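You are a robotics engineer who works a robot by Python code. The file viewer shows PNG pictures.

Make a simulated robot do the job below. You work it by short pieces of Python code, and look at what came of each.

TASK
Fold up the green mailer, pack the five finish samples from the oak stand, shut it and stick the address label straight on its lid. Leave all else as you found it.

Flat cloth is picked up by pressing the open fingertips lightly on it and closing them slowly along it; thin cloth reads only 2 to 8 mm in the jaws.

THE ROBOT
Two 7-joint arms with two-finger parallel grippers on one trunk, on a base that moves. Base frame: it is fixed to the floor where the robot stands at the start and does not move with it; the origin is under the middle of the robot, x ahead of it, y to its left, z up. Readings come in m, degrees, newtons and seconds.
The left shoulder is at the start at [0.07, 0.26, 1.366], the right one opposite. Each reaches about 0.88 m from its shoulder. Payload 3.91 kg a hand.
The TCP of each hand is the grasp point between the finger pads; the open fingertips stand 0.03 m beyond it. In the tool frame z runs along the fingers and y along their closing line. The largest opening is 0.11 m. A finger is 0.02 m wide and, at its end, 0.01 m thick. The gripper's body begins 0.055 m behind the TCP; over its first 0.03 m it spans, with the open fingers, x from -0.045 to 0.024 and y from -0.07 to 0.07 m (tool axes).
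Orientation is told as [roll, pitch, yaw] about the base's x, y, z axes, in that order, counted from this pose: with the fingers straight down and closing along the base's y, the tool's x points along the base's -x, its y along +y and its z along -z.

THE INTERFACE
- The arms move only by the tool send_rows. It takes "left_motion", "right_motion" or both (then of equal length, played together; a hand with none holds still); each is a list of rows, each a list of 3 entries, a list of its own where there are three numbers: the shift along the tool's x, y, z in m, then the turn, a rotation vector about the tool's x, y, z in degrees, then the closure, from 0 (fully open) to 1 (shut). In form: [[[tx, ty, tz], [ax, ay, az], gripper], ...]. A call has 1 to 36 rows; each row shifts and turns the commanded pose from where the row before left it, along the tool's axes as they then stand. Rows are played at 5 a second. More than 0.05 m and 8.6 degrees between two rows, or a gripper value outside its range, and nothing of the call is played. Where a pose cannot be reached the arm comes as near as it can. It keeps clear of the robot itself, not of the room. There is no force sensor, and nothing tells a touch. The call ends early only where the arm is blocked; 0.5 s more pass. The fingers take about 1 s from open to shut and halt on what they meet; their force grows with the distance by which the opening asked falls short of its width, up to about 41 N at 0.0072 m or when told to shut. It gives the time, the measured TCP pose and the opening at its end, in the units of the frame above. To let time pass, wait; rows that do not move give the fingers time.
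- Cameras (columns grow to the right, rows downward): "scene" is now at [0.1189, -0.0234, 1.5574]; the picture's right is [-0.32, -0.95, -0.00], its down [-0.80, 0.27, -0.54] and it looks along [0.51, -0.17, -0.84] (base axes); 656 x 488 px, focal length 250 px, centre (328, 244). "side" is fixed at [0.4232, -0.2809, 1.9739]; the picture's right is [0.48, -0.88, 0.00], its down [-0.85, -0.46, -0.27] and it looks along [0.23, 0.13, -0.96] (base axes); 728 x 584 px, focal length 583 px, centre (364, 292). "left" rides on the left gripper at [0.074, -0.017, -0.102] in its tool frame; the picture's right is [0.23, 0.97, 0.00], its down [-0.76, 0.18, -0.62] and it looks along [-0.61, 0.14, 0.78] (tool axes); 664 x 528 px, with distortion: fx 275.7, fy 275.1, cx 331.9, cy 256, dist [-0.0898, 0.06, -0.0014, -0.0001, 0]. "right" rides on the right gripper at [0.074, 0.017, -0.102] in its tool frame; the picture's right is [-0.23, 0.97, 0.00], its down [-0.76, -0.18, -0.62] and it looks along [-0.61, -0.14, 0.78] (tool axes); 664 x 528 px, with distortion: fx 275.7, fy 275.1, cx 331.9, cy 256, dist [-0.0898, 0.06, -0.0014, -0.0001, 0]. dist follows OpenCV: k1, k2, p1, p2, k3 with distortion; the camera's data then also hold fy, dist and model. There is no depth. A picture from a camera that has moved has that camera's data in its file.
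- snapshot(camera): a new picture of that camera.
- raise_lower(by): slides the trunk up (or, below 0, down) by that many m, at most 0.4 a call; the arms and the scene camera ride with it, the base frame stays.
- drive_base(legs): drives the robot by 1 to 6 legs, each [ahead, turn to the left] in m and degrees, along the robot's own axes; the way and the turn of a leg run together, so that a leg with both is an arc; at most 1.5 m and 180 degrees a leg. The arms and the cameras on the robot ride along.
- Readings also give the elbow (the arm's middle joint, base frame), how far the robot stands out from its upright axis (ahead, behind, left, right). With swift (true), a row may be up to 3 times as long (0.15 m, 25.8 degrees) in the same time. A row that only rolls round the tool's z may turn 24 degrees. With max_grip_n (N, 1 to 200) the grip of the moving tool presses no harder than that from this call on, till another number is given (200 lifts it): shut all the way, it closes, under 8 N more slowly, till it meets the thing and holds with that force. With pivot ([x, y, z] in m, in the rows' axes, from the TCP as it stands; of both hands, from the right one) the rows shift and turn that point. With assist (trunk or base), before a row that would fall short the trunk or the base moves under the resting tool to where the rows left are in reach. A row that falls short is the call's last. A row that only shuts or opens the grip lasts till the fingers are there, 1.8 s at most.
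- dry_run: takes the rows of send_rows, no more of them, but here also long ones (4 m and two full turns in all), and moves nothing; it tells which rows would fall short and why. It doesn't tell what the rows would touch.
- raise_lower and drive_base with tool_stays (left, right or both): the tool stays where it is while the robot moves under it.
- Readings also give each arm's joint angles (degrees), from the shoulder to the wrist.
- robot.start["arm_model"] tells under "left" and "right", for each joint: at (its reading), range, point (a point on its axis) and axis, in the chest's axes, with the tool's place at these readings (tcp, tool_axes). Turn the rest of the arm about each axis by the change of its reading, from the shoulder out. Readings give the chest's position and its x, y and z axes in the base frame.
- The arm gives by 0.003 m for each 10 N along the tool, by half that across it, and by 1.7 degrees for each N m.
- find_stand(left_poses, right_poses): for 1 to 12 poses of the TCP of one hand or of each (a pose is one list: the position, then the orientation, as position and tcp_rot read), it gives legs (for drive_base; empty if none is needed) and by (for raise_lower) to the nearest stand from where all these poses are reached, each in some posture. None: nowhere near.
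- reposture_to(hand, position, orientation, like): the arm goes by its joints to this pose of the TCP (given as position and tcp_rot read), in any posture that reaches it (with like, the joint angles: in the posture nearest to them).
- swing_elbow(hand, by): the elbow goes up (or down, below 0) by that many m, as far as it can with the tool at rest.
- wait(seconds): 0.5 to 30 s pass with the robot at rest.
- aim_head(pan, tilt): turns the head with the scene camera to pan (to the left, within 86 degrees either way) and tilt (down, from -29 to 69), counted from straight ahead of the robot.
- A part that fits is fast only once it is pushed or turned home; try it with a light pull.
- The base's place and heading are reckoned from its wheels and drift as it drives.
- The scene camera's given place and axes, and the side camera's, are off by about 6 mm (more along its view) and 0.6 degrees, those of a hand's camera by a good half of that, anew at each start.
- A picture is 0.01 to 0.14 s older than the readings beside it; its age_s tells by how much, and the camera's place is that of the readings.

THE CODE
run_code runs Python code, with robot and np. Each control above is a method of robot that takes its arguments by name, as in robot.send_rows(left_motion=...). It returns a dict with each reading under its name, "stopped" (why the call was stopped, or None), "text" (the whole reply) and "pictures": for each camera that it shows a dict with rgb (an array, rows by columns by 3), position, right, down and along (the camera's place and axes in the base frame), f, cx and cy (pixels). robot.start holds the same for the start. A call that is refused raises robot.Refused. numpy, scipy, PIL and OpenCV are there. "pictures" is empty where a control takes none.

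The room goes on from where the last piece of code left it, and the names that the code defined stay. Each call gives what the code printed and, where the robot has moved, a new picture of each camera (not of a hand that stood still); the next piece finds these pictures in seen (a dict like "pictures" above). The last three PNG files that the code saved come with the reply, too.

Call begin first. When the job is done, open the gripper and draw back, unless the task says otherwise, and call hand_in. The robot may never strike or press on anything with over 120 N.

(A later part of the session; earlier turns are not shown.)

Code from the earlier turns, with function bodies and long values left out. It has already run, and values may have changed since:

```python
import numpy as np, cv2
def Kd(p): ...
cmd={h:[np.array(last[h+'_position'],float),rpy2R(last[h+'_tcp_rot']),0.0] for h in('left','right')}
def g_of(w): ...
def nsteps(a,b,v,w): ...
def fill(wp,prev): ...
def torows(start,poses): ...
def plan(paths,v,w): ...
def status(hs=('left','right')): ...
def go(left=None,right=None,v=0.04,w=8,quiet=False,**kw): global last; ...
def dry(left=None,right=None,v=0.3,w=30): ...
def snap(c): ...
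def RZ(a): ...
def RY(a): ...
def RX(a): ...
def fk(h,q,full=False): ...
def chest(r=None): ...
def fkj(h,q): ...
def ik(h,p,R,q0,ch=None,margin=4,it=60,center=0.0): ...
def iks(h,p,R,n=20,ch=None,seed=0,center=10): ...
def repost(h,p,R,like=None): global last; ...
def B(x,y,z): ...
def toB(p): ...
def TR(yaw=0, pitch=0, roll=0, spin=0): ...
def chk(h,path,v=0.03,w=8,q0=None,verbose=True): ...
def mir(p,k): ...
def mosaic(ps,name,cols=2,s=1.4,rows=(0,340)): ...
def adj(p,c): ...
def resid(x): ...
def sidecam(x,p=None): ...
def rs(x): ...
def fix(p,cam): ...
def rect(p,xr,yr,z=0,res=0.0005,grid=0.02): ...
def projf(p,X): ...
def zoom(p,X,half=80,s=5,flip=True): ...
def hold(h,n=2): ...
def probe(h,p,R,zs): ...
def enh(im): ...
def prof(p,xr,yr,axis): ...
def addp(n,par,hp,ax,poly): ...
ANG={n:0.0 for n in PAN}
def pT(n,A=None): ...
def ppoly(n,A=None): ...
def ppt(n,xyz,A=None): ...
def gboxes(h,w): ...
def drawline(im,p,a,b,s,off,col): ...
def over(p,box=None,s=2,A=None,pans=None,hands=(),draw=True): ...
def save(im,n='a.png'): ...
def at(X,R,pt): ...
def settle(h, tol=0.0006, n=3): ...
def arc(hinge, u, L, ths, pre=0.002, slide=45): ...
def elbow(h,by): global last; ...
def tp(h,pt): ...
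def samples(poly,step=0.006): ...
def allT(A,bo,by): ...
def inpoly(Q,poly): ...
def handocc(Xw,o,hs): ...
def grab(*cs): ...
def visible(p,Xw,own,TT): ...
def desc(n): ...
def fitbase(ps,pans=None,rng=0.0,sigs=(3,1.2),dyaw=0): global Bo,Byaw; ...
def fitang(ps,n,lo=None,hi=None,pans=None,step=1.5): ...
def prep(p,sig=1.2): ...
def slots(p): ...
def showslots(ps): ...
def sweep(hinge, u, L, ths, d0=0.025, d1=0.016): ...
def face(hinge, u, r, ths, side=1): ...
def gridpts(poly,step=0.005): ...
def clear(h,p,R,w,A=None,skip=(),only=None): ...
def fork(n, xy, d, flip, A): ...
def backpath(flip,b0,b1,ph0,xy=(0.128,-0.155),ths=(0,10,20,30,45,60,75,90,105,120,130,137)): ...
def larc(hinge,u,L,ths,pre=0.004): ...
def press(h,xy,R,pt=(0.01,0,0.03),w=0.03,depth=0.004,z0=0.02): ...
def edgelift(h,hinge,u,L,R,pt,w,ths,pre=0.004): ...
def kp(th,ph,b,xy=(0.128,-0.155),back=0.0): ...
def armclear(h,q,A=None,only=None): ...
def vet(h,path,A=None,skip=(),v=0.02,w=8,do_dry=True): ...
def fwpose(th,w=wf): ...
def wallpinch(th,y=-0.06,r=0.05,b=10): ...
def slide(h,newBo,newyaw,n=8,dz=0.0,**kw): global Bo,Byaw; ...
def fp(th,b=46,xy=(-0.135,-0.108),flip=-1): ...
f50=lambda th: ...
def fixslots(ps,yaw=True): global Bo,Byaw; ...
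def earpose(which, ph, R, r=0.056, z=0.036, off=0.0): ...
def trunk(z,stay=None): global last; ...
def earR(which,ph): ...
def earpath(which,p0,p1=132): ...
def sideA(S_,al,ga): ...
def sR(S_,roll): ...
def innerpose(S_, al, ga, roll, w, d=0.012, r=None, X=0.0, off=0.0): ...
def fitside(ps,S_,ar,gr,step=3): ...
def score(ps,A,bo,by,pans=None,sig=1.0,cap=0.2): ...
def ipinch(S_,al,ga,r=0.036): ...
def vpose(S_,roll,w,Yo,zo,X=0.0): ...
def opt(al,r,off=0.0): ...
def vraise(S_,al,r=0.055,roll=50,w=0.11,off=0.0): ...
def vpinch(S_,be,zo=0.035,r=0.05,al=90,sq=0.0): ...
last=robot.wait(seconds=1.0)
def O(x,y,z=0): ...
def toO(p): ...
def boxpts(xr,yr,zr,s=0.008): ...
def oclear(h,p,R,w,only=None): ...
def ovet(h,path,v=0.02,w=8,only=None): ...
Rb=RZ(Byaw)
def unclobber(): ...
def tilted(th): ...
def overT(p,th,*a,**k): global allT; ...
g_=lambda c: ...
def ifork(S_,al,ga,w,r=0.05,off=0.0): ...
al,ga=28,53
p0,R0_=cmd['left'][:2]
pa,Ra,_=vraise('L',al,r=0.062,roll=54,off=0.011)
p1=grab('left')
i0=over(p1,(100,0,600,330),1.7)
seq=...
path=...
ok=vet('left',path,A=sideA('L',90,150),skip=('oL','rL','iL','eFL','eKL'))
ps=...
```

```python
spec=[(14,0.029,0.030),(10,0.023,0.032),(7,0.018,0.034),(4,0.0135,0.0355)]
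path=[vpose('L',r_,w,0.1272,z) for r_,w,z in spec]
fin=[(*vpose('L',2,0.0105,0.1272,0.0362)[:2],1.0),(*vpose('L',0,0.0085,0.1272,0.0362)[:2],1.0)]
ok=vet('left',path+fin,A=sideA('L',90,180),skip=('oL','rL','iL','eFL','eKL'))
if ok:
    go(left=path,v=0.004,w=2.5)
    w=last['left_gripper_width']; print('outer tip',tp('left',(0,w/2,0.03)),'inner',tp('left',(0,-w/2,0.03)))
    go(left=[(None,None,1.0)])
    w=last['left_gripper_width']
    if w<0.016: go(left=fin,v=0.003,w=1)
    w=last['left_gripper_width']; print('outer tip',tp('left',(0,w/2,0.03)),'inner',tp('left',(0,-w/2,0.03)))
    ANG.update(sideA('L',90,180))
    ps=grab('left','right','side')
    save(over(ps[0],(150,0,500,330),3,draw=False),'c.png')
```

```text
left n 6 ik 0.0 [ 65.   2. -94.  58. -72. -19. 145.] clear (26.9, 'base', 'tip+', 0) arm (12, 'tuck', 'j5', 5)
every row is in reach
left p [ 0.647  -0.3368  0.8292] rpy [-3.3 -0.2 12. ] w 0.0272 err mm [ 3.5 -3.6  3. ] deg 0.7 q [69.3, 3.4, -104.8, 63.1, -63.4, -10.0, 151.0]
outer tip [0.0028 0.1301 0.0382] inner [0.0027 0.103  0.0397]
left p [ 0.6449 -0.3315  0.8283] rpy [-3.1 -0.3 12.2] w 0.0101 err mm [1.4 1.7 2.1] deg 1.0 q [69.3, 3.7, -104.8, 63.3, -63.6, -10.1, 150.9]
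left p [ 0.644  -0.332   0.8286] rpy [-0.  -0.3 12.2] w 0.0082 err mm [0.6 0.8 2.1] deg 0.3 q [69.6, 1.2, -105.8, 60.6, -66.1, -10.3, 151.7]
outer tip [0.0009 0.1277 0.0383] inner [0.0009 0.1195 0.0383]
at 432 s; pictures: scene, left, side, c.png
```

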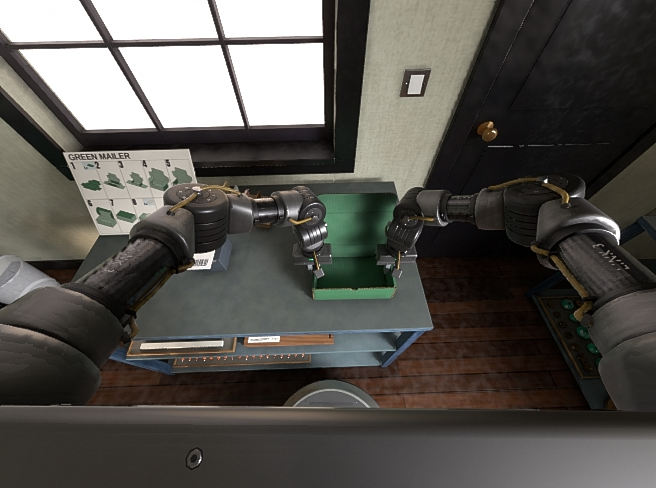

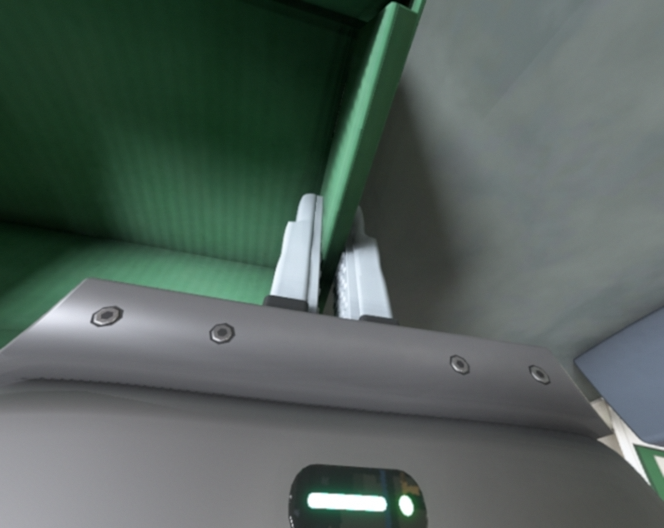

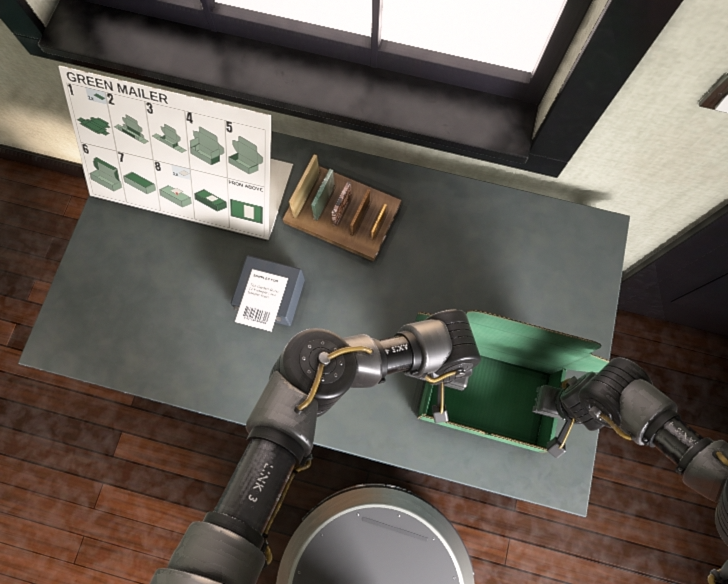

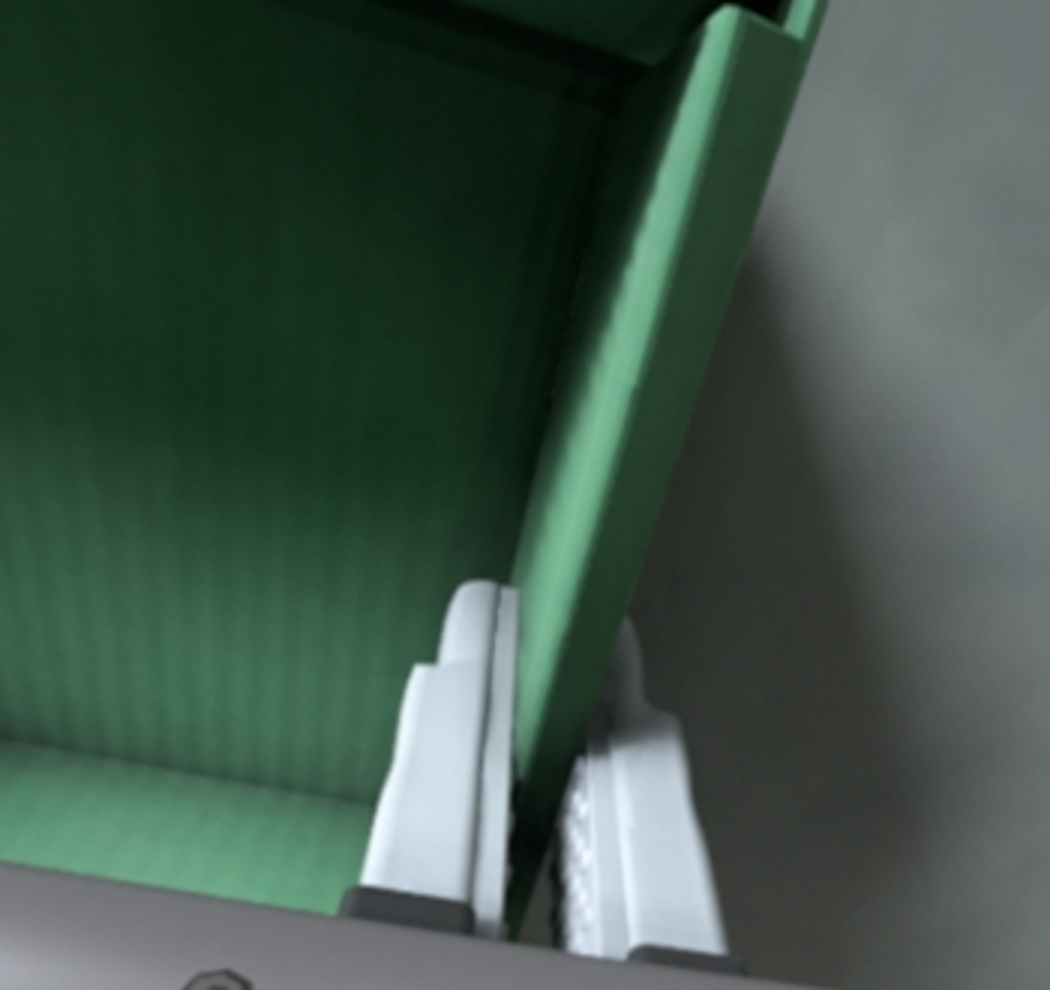

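```python
go(left=[(cmd['left'][0]-[0,0,0.005],None,1.0)],v=0.003)
go(left=[(None,None,g_of(0.016))],quiet=True); go(left=[(None,None,g_of(0.04))])
p1=grab('left')
go(right=[(None,None,g_of(0.04))])
L=[(cmd['left'][0]+[0,0,0.06],None),(B(-0.02,0.19,0.17),TR(roll=-25),0.0)]
Rr=[(cmd['right'][0]+[0,0,0.06],None),(B(-0.02,-0.19,0.17),TR(roll=25),0.0)]
print(vet('left',L),vet('right',Rr))
go(left=L,right=Rr,v=0.025)
ps=grab('left','right','side')
fitbase(ps,['F','K','lid','tuck','dR','dL','oR','rR','oL','rL'])
def gam(p,g=0.55):
    q=dict(p); q['rgb']=(255*(p['rgb']/255.)**g).astype(np.uint8); return q
save(over(gam(ps[2]),(380,290,640,480),4,draw=False),'a.png')
save(over(gam(ps[0]),(0,0,500,330),2.4,draw=False),'b.png'); save(over(gam(ps[1]),(164,0,664,330),2.4,draw=False),'c.png')
```

```text
left p [ 0.6444 -0.332   0.8283] rpy [ 0.1 -0.3 12.1] w 0.0081 err mm [1.  0.8 6.8] deg 0.3 q [69.5, 1.0, -105.8, 59.9, -66.0, -10.1, 151.1]
left p [ 0.6457 -0.3332  0.824 ] rpy [-0.6 -0.2 12.1] w 0.0405 err mm [ 2.3 -0.4  2.5] deg 0.6 q [69.0, 1.3, -105.7, 60.1, -65.2, -10.3, 150.8]
right p [ 0.6908 -0.5718  0.82  ] rpy [ 0.1 -0.1 12. ] w 0.0405 err mm [-2.8 -0.8 -4.2] deg 0.2 q [73.2, 18.1, -113.8, 73.5, -57.8, -7.6, 145.3]
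left n 8 ik 0.0 [ 67.  32. -86.  95. -62.  -7. 148.] clear (15.3, 'iL', 'fing-', 0) arm (17, 'tuck', 'j6', 0)
every row is in reach
right n 8 ik 0.0 [ 72.  46. -92.  92. -58.   5. 132.] clear (12.9, 'oR', 'fing-', 0) arm (19, 'tuck', 'j6', 0)
every row is in reach
True True
left p [ 0.6122 -0.2708  0.9317] rpy [-25.4  -0.4  12.2] w 0.1101 err mm [2.3 0.6 1.4] deg 0.6 q [71.5, 31.8, -92.9, 95.7, -55.8, -5.0, 149.7]
right p [ 0.6901 -0.6453  0.9279] rpy [25.3  0.3 12.1] w 0.1098 err mm [ 0.8 -2.3 -2.4] deg 0.4 q [78.0, 45.4, -104.2, 91.7, -50.2, 9.5, 134.2]
base moved mm [-1.3 10.1] deg -0.32 -> [ 0.6658 -0.4434  0.7603] 11.74
at 437 s; pictures: scene, right, left, side, a.png, b.png, c.png
```

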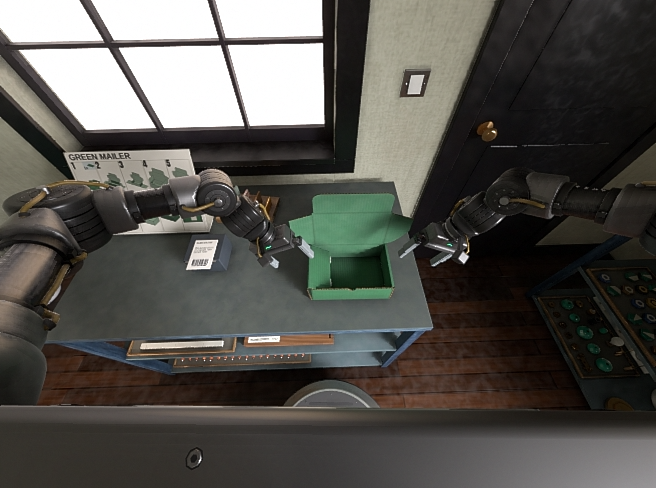

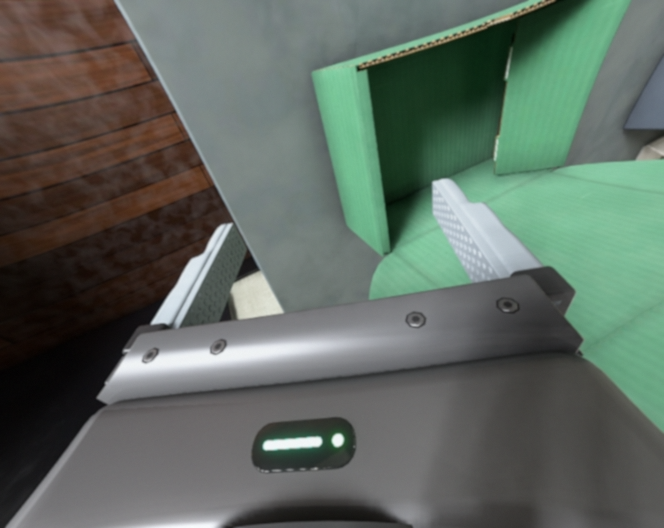

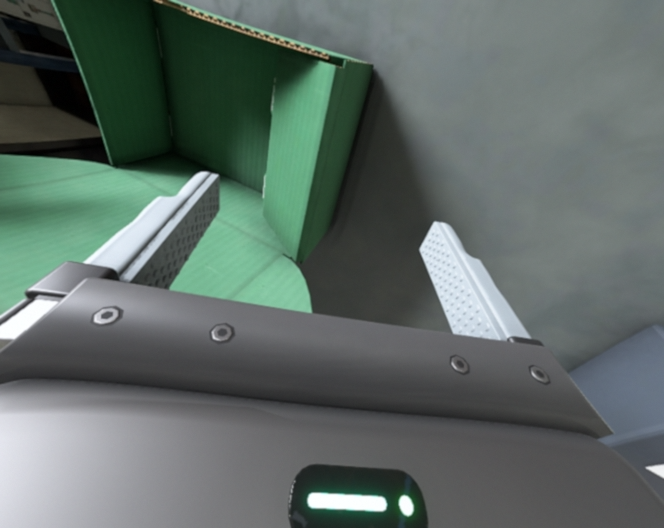

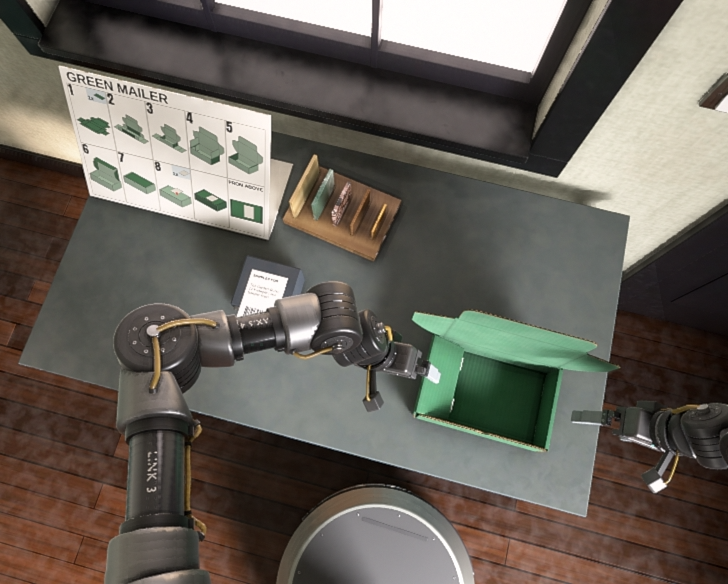

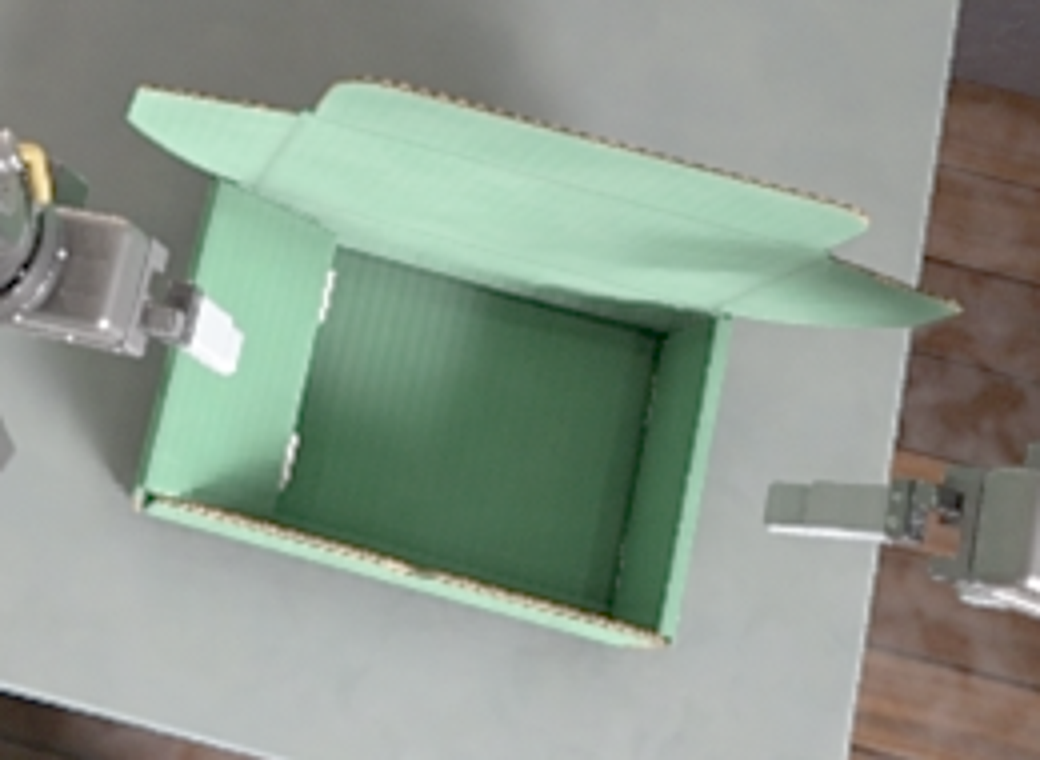

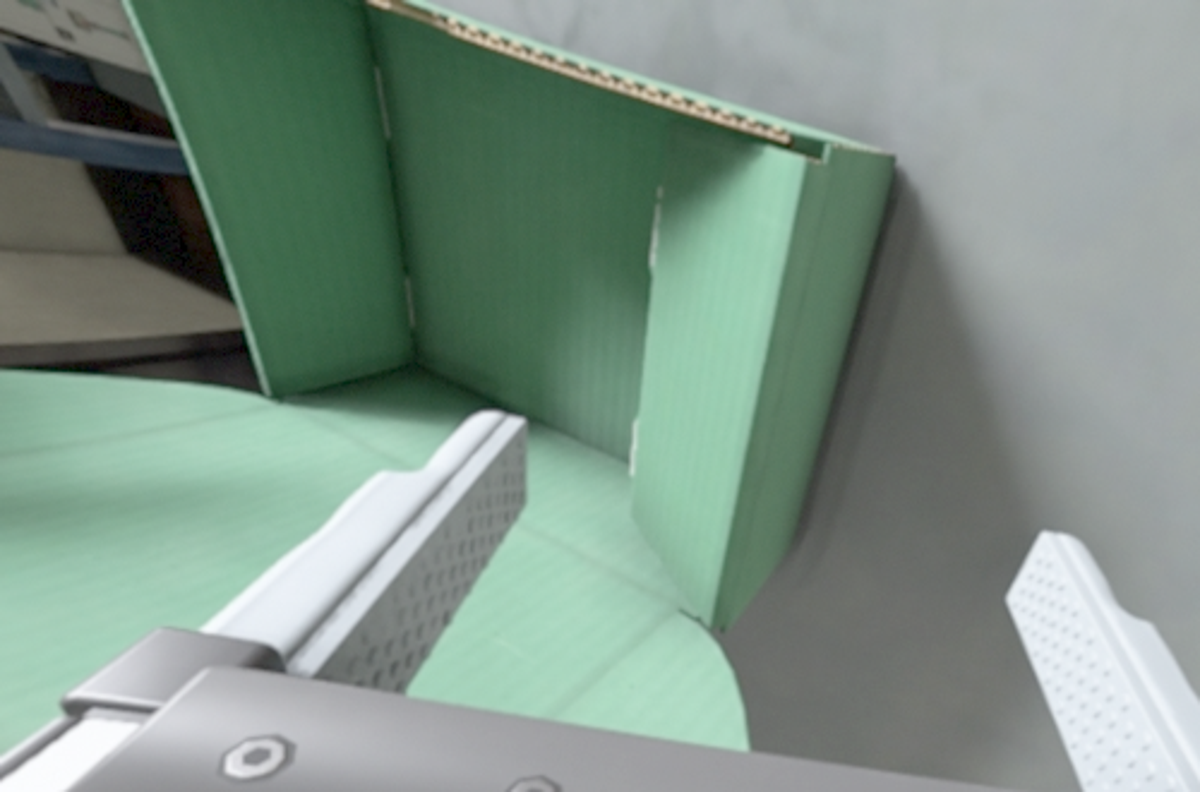

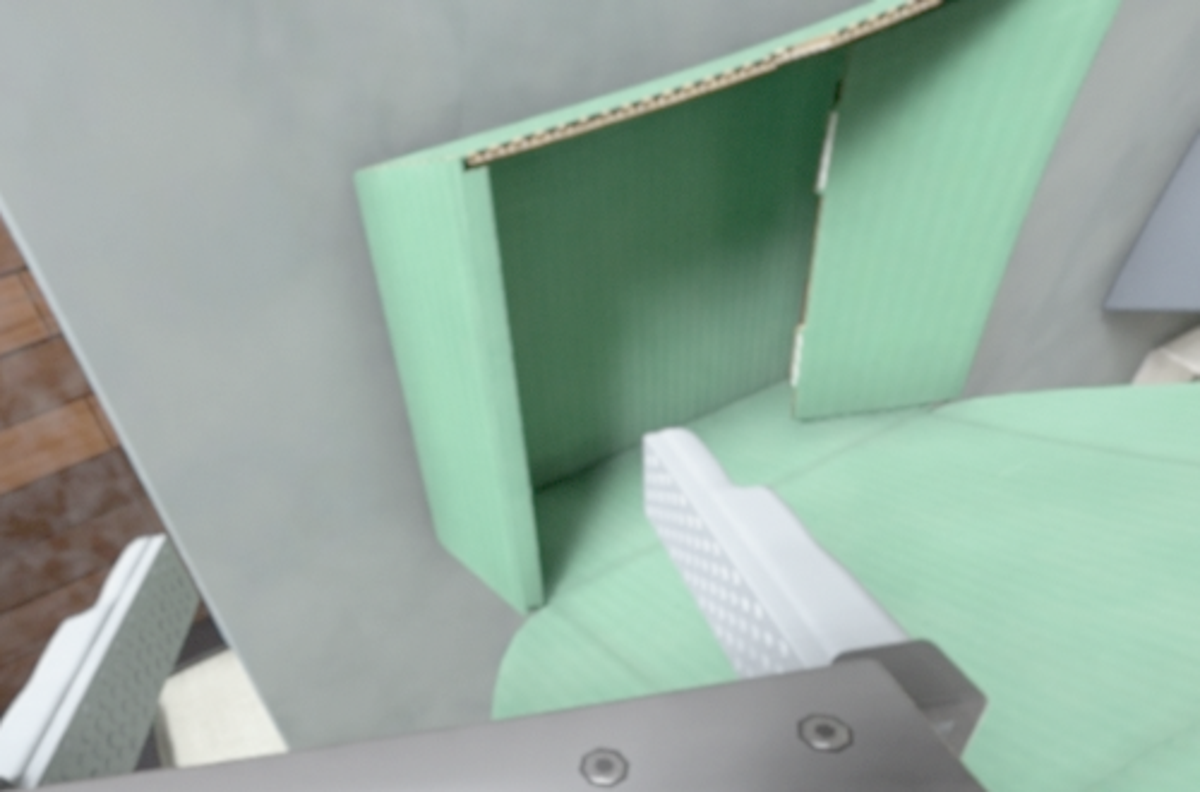

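```python
fitbase(ps,['F','K','lid','tuck','dR','dL','oR','rR'],rng=0.006,dyaw=2)
al,ga=fitside(ps,'L',(66,90),(110,160),3)
save(over(gam(p1),(100,0,550,330),2.4,draw=False),'a.png')
save(over(gam(ps[0]),(0,0,500,330),2.4),'b.png')
save(np.hstack([over(gam(ps[0]),(130,10,200,150),7,draw=False),over(gam(ps[0]),(240,60,310,200),7,draw=False)]),'c.png')
```

```text
base moved mm [ 0.  -2.9] deg 0.39 -> [ 0.6664 -0.4462  0.7603] 12.13
side L alpha,gamma [ 81.8 126.1] score 148.2
at 437 s; pictures: a.png, b.png, c.png
```

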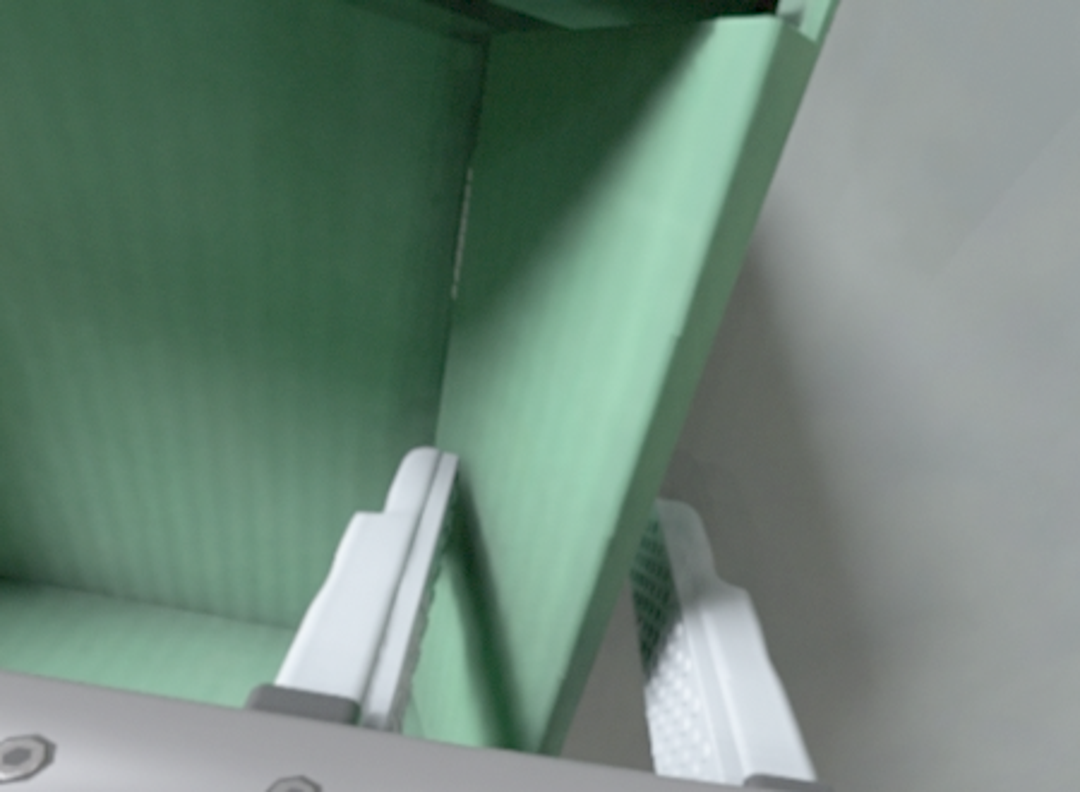

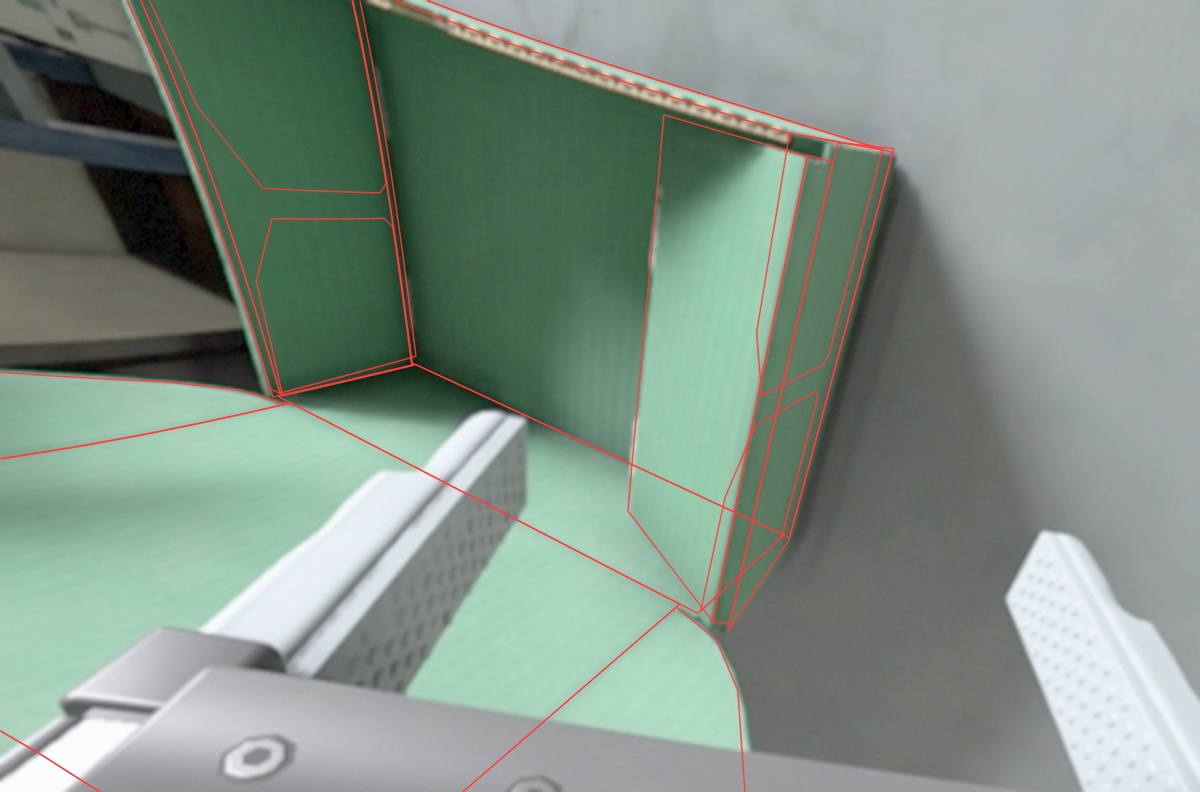

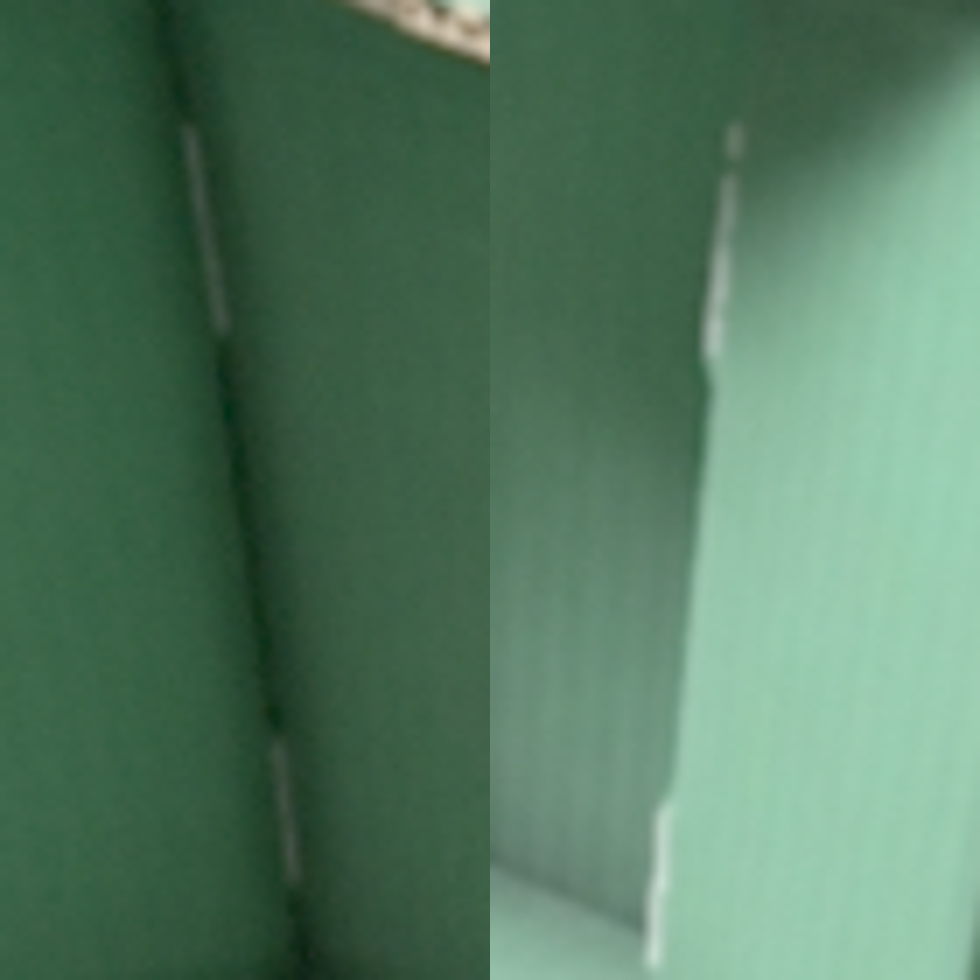

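```python
Rv=TR(roll=-30,spin=-90); pv=at(B(0,-0.045,0.03),Rv,(0,0,0.03))
L=[(B(-0.02,0.13,0.19),TR(roll=-28,spin=-45),1.0),(pv+Rb@[-0.005,0.04,0.10],Rv),(pv,Rv)]
Rp_=TR(roll=3); pp=at(B(0,-0.119,0.10),Rp_,(0,0,0.03))
print(vet('left',L)); print(clear('left',pv,Rv,0)[:4])
print(vet('right',[(pp,Rp_,1.0)]))
Rp_=TR(roll=0,pitch=10); pp=at(B(0,-0.119,0.10),Rp_,(0,0,0.03)); print(vet('right',[(pp,Rp_,1.0)]))
```

```text
left n 19 ik 0.0 [ 61.  -2. -97.  52. -43.  -1.  50.] clear (15.0, 'lid', 'body', 18) arm (16, 'lid', 'j6', 18)
every row is in reach
True
[(15.0, 'lid', 'body'), (19.1, 'F', 'body'), (19.2, 'K', 'body'), (21.2, 'iL', 'cam')]
right n 5 ik 0.0 [  76.   23. -102.   83.  -68.   -9.  147.] clear (18.1, 'oR', 'tip-', 4) arm (22, 'tuck', 'j6', 4)
every row is in reach
True
right n 5 ik 0.0 [  74.   25. -101.   92.  -68.  -24.  153.] clear (16.8, 'rR', 'tip-', 4) arm (56, 'tuck', 'j6', 4)
every row is in reach
True
at 437 s; pictures: scene, side
```

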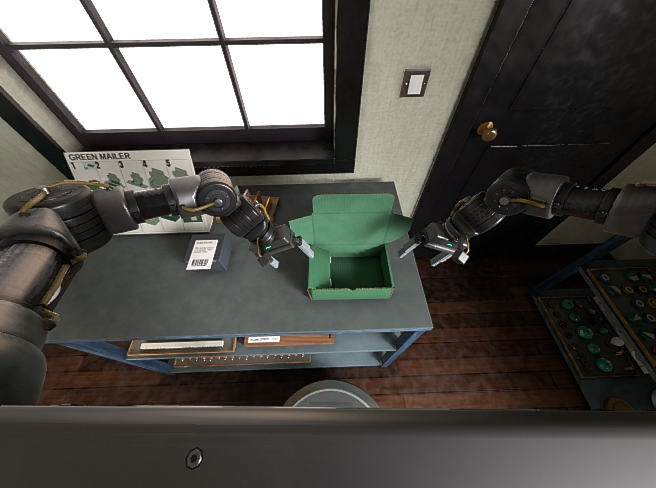

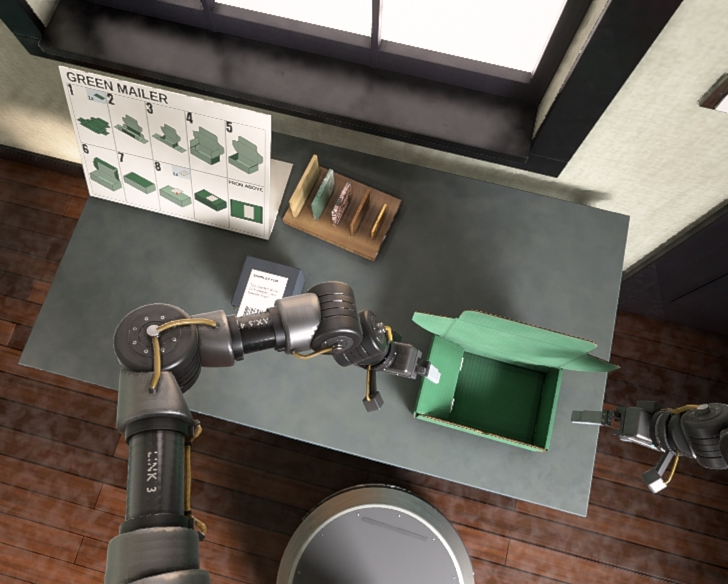

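```python
go(left=L,v=0.03)
Rp_=TR(roll=0,pitch=8); pp=at(B(0,-0.122,0.10),Rp_,(0,0,0.03))
go(right=[(pp+Rb@[0,-0.02,0.02],Rp_,1.0),(pp,Rp_)],v=0.02)
ps=grab('left','right','side')
fitbase(ps,['F','K','lid','tuck','dR','dL','oR','rR','iR'])
pA=ps[0]
save(over(gam(ps[0],0.45),(150,100,550,340),3,draw=False),'a.png')
save(over(gam(ps[1]),(150,0,550,330),2.5),'b.png')
```

```text
left p [ 0.6749 -0.474   0.8207] rpy [  0.1 -30.2 -77.9] w 0.0 err mm [2.2 1.5 4.4] deg 0.2 q [65.6, -3.4, -110.3, 54.1, -34.7, 5.6, 60.2]
right p [ 0.6861 -0.5671  0.8862] rpy [ 0.2 -7.4 12.3] w 0.0 err mm [-1.8 -0.7 -3.8] deg 0.7 q [78.4, 23.6, -109.9, 90.9, -62.1, -17.7, 154.3]
base moved mm [ 0.1 -0.7] deg 0.01 -> [ 0.6666 -0.4468  0.7603] 12.14
at 444 s; pictures: scene, right, left, side, a.png, b.png
```

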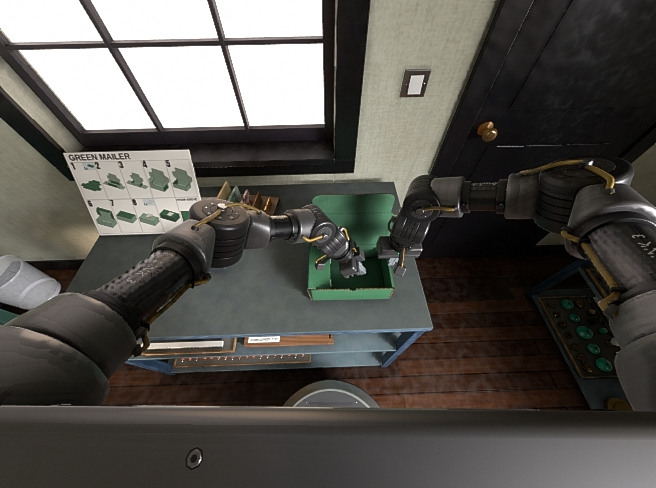

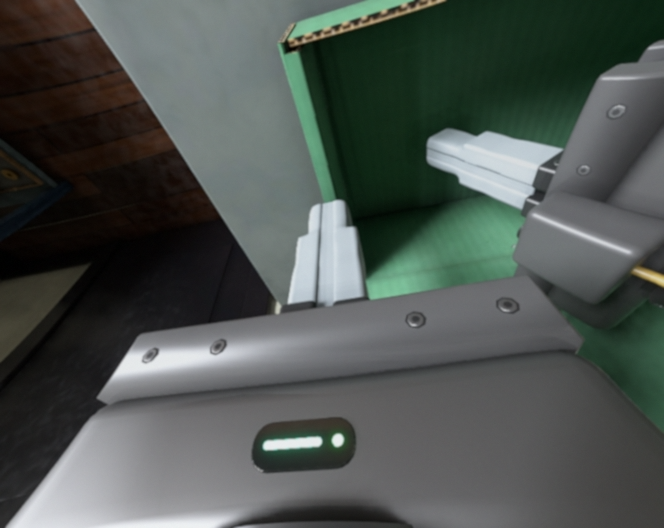

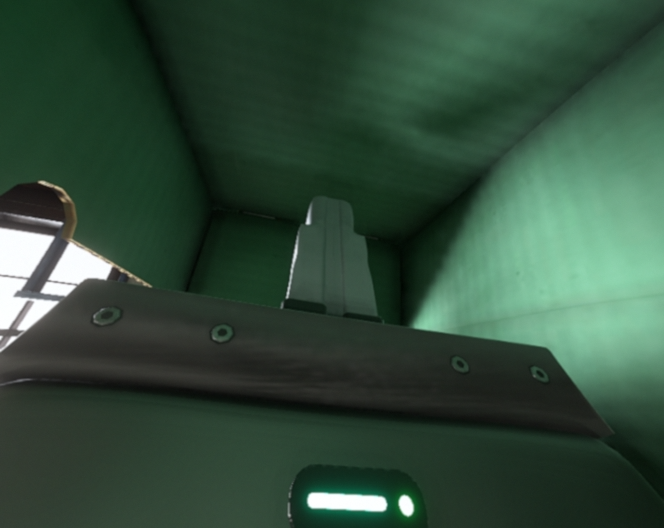

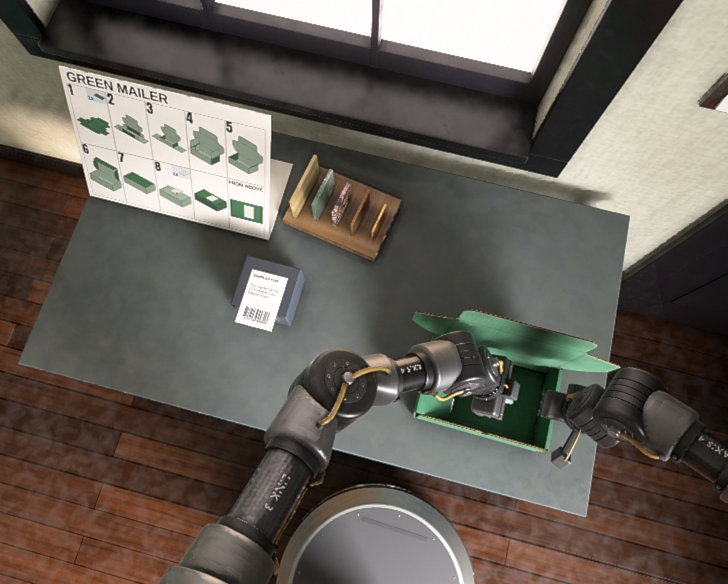

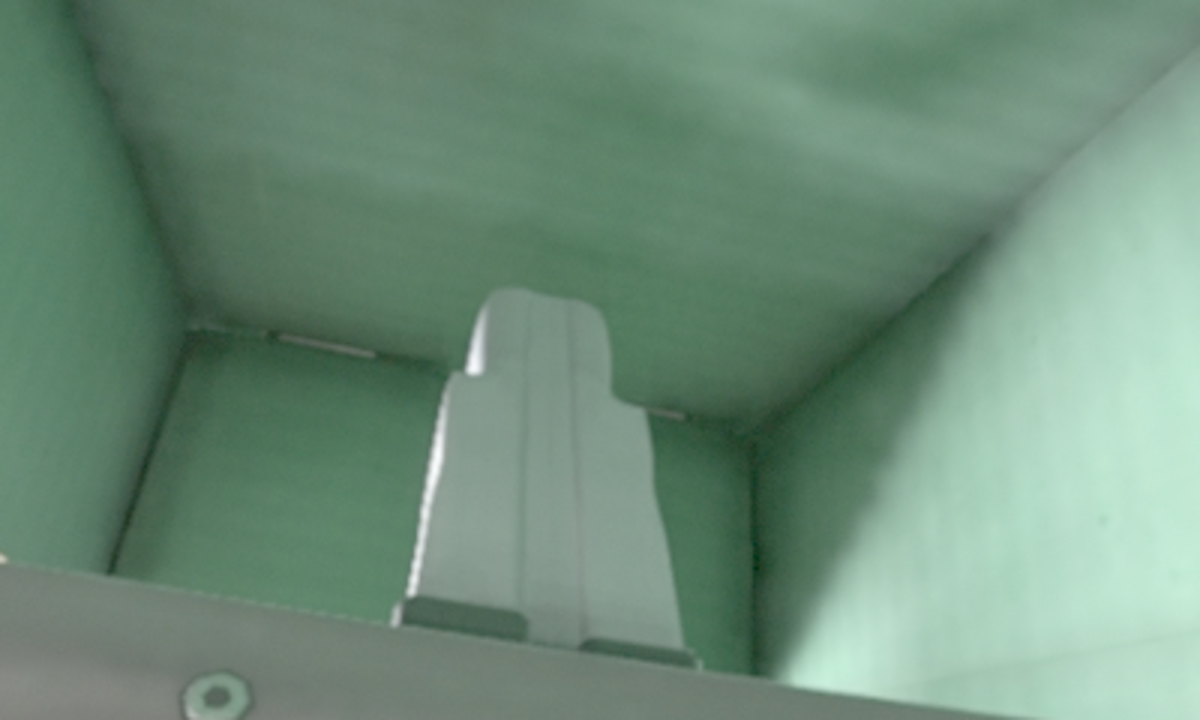

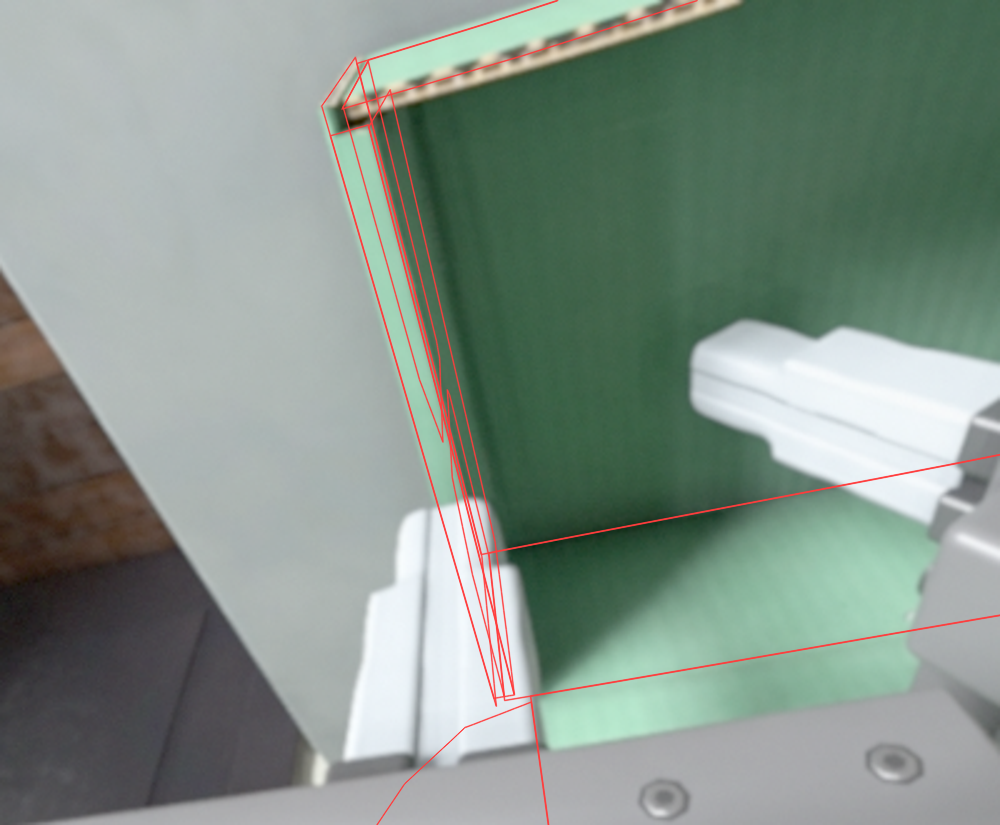

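```python
ims=[over(gam(pA,0.45),(205,195,305,235),12,draw=False)]
for z in (0.090,0.086,0.082,0.078):
    go(right=[(at(B(0,-0.122,z),Rp_,(0,0,0.03)),Rp_)],v=0.004,quiet=True); print(z,tp('right',(0.01,0,0.03)),tp('right',(-0.01,0,0.03)))
pB=grab('left'); ims.append(over(gam(pB,0.45),(205,195,305,235),12,draw=False))
go(right=[(at(B(0,-0.122,0.10),Rp_,(0,0,0.03)),Rp_)],v=0.006,quiet=True)
pC=grab('left'); ims.append(over(gam(pC,0.45),(205,195,305,235),12,draw=False))
save(np.vstack(ims),'a.png')
```

```text
0.09 [-0.011  -0.1224  0.0864] [ 0.0088 -0.1223  0.0889]
0.086 [-0.0109 -0.1225  0.0842] [ 0.0089 -0.1224  0.0867]
0.082 [-0.0109 -0.1225  0.0837] [ 0.0089 -0.1224  0.0863]
0.078 [-0.0116 -0.1228  0.0835] [ 0.0082 -0.1227  0.0862]
at 447 s; pictures: scene, side, a.png
```

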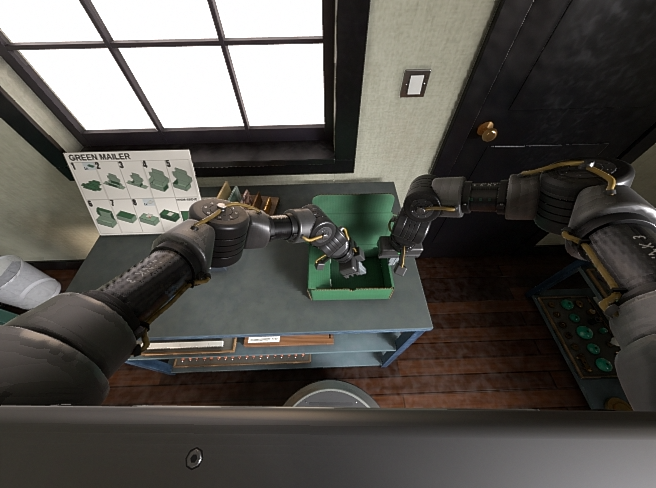

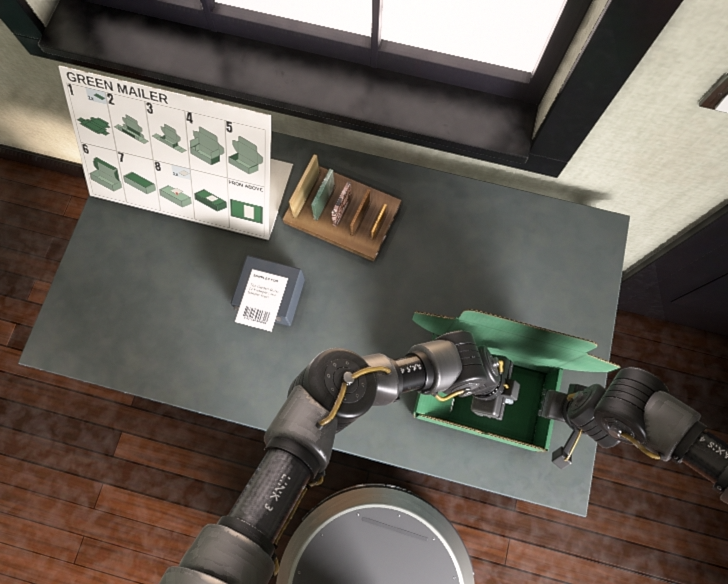

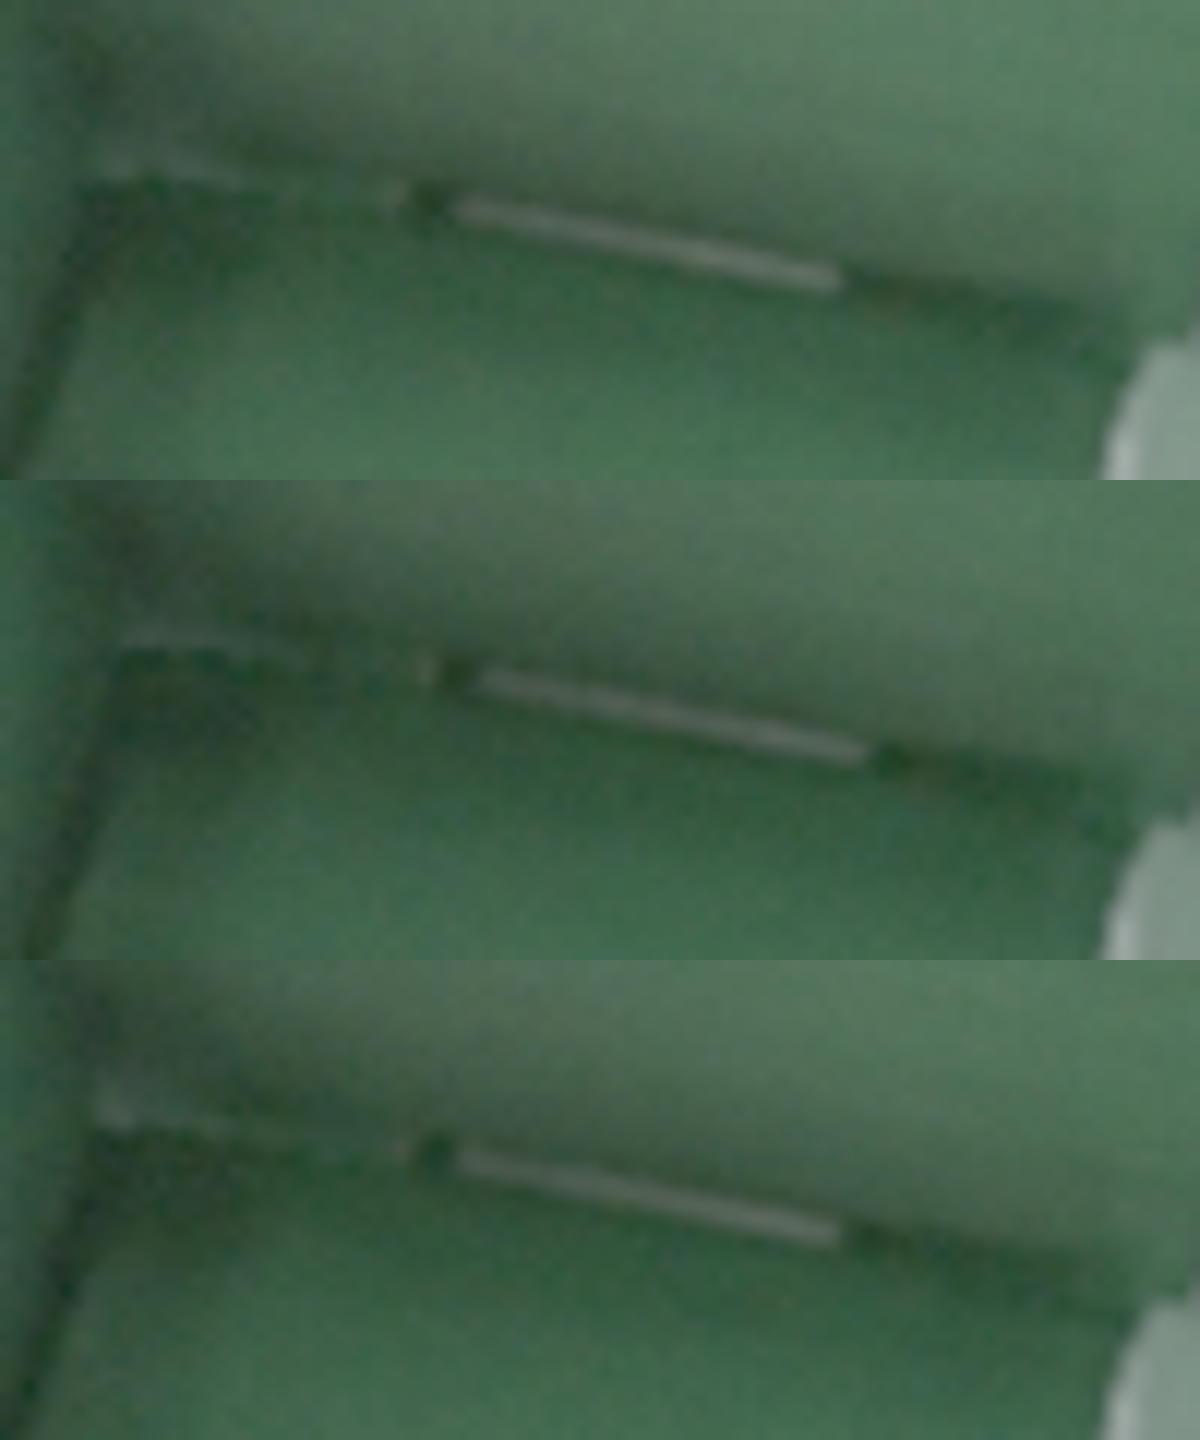

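```python
go(right=[(B(-0.01,-0.19,0.17),TR(roll=20))],v=0.03,quiet=True)
v0=vpinch('L',-28,0.036,al=83); print(v0)
pa,Ra,_=vpose('L',v0[0],0.10,v0[2]+0.008,v0[3]-0.003)
L=[(pv+Rb@[-0.005,0.04,0.10],Rv),(B(-0.02,0.13,0.19),TR(roll=-28,spin=-45)),(pa-Ra[:,2]*0.085,Ra,g_of(0.10)),(pa-Ra[:,2]*0.06,Ra),(pa,Ra)]
ok=vet('left',L)
if ok: go(left=L,v=0.03)
ps=grab('left','right','side')
fitbase(ps,['F','K','lid','tuck','dR','dL','oR','rR','iR'])
al,ga=fitside(ps,'L',(74,90),(116,140),2)
save(over(gam(ps[0]),(100,0,600,330),2),'a.png')
```

```text
(np.float64(28.955114562290177), np.float64(0.05278432188366672), np.float64(0.13177564237288053), np.float64(0.0355886420902795))
left n 24 ik 0.0 [ 56.  19. -80.  73. -56.  -9. 132.] clear (7.8, 'oL', 'tip+', 23) arm (17, 'lid', 'j6', 0)
every row is in reach
left p [ 0.6444 -0.3389  0.8461] rpy [-29.2   0.   11.9] w 0.0999 err mm [ 1.1 -0.1  2.8] deg 0.3 q [63.2, 19.2, -94.4, 75.2, -46.7, -2.7, 139.7]
base moved mm [0.8 3.3] deg -0.41 -> [ 0.6667 -0.4435  0.7603] 11.73
side L alpha,gamma [ 82.9 127. ] score 58.2
at 453 s; pictures: scene, right, left, side, a.png
```

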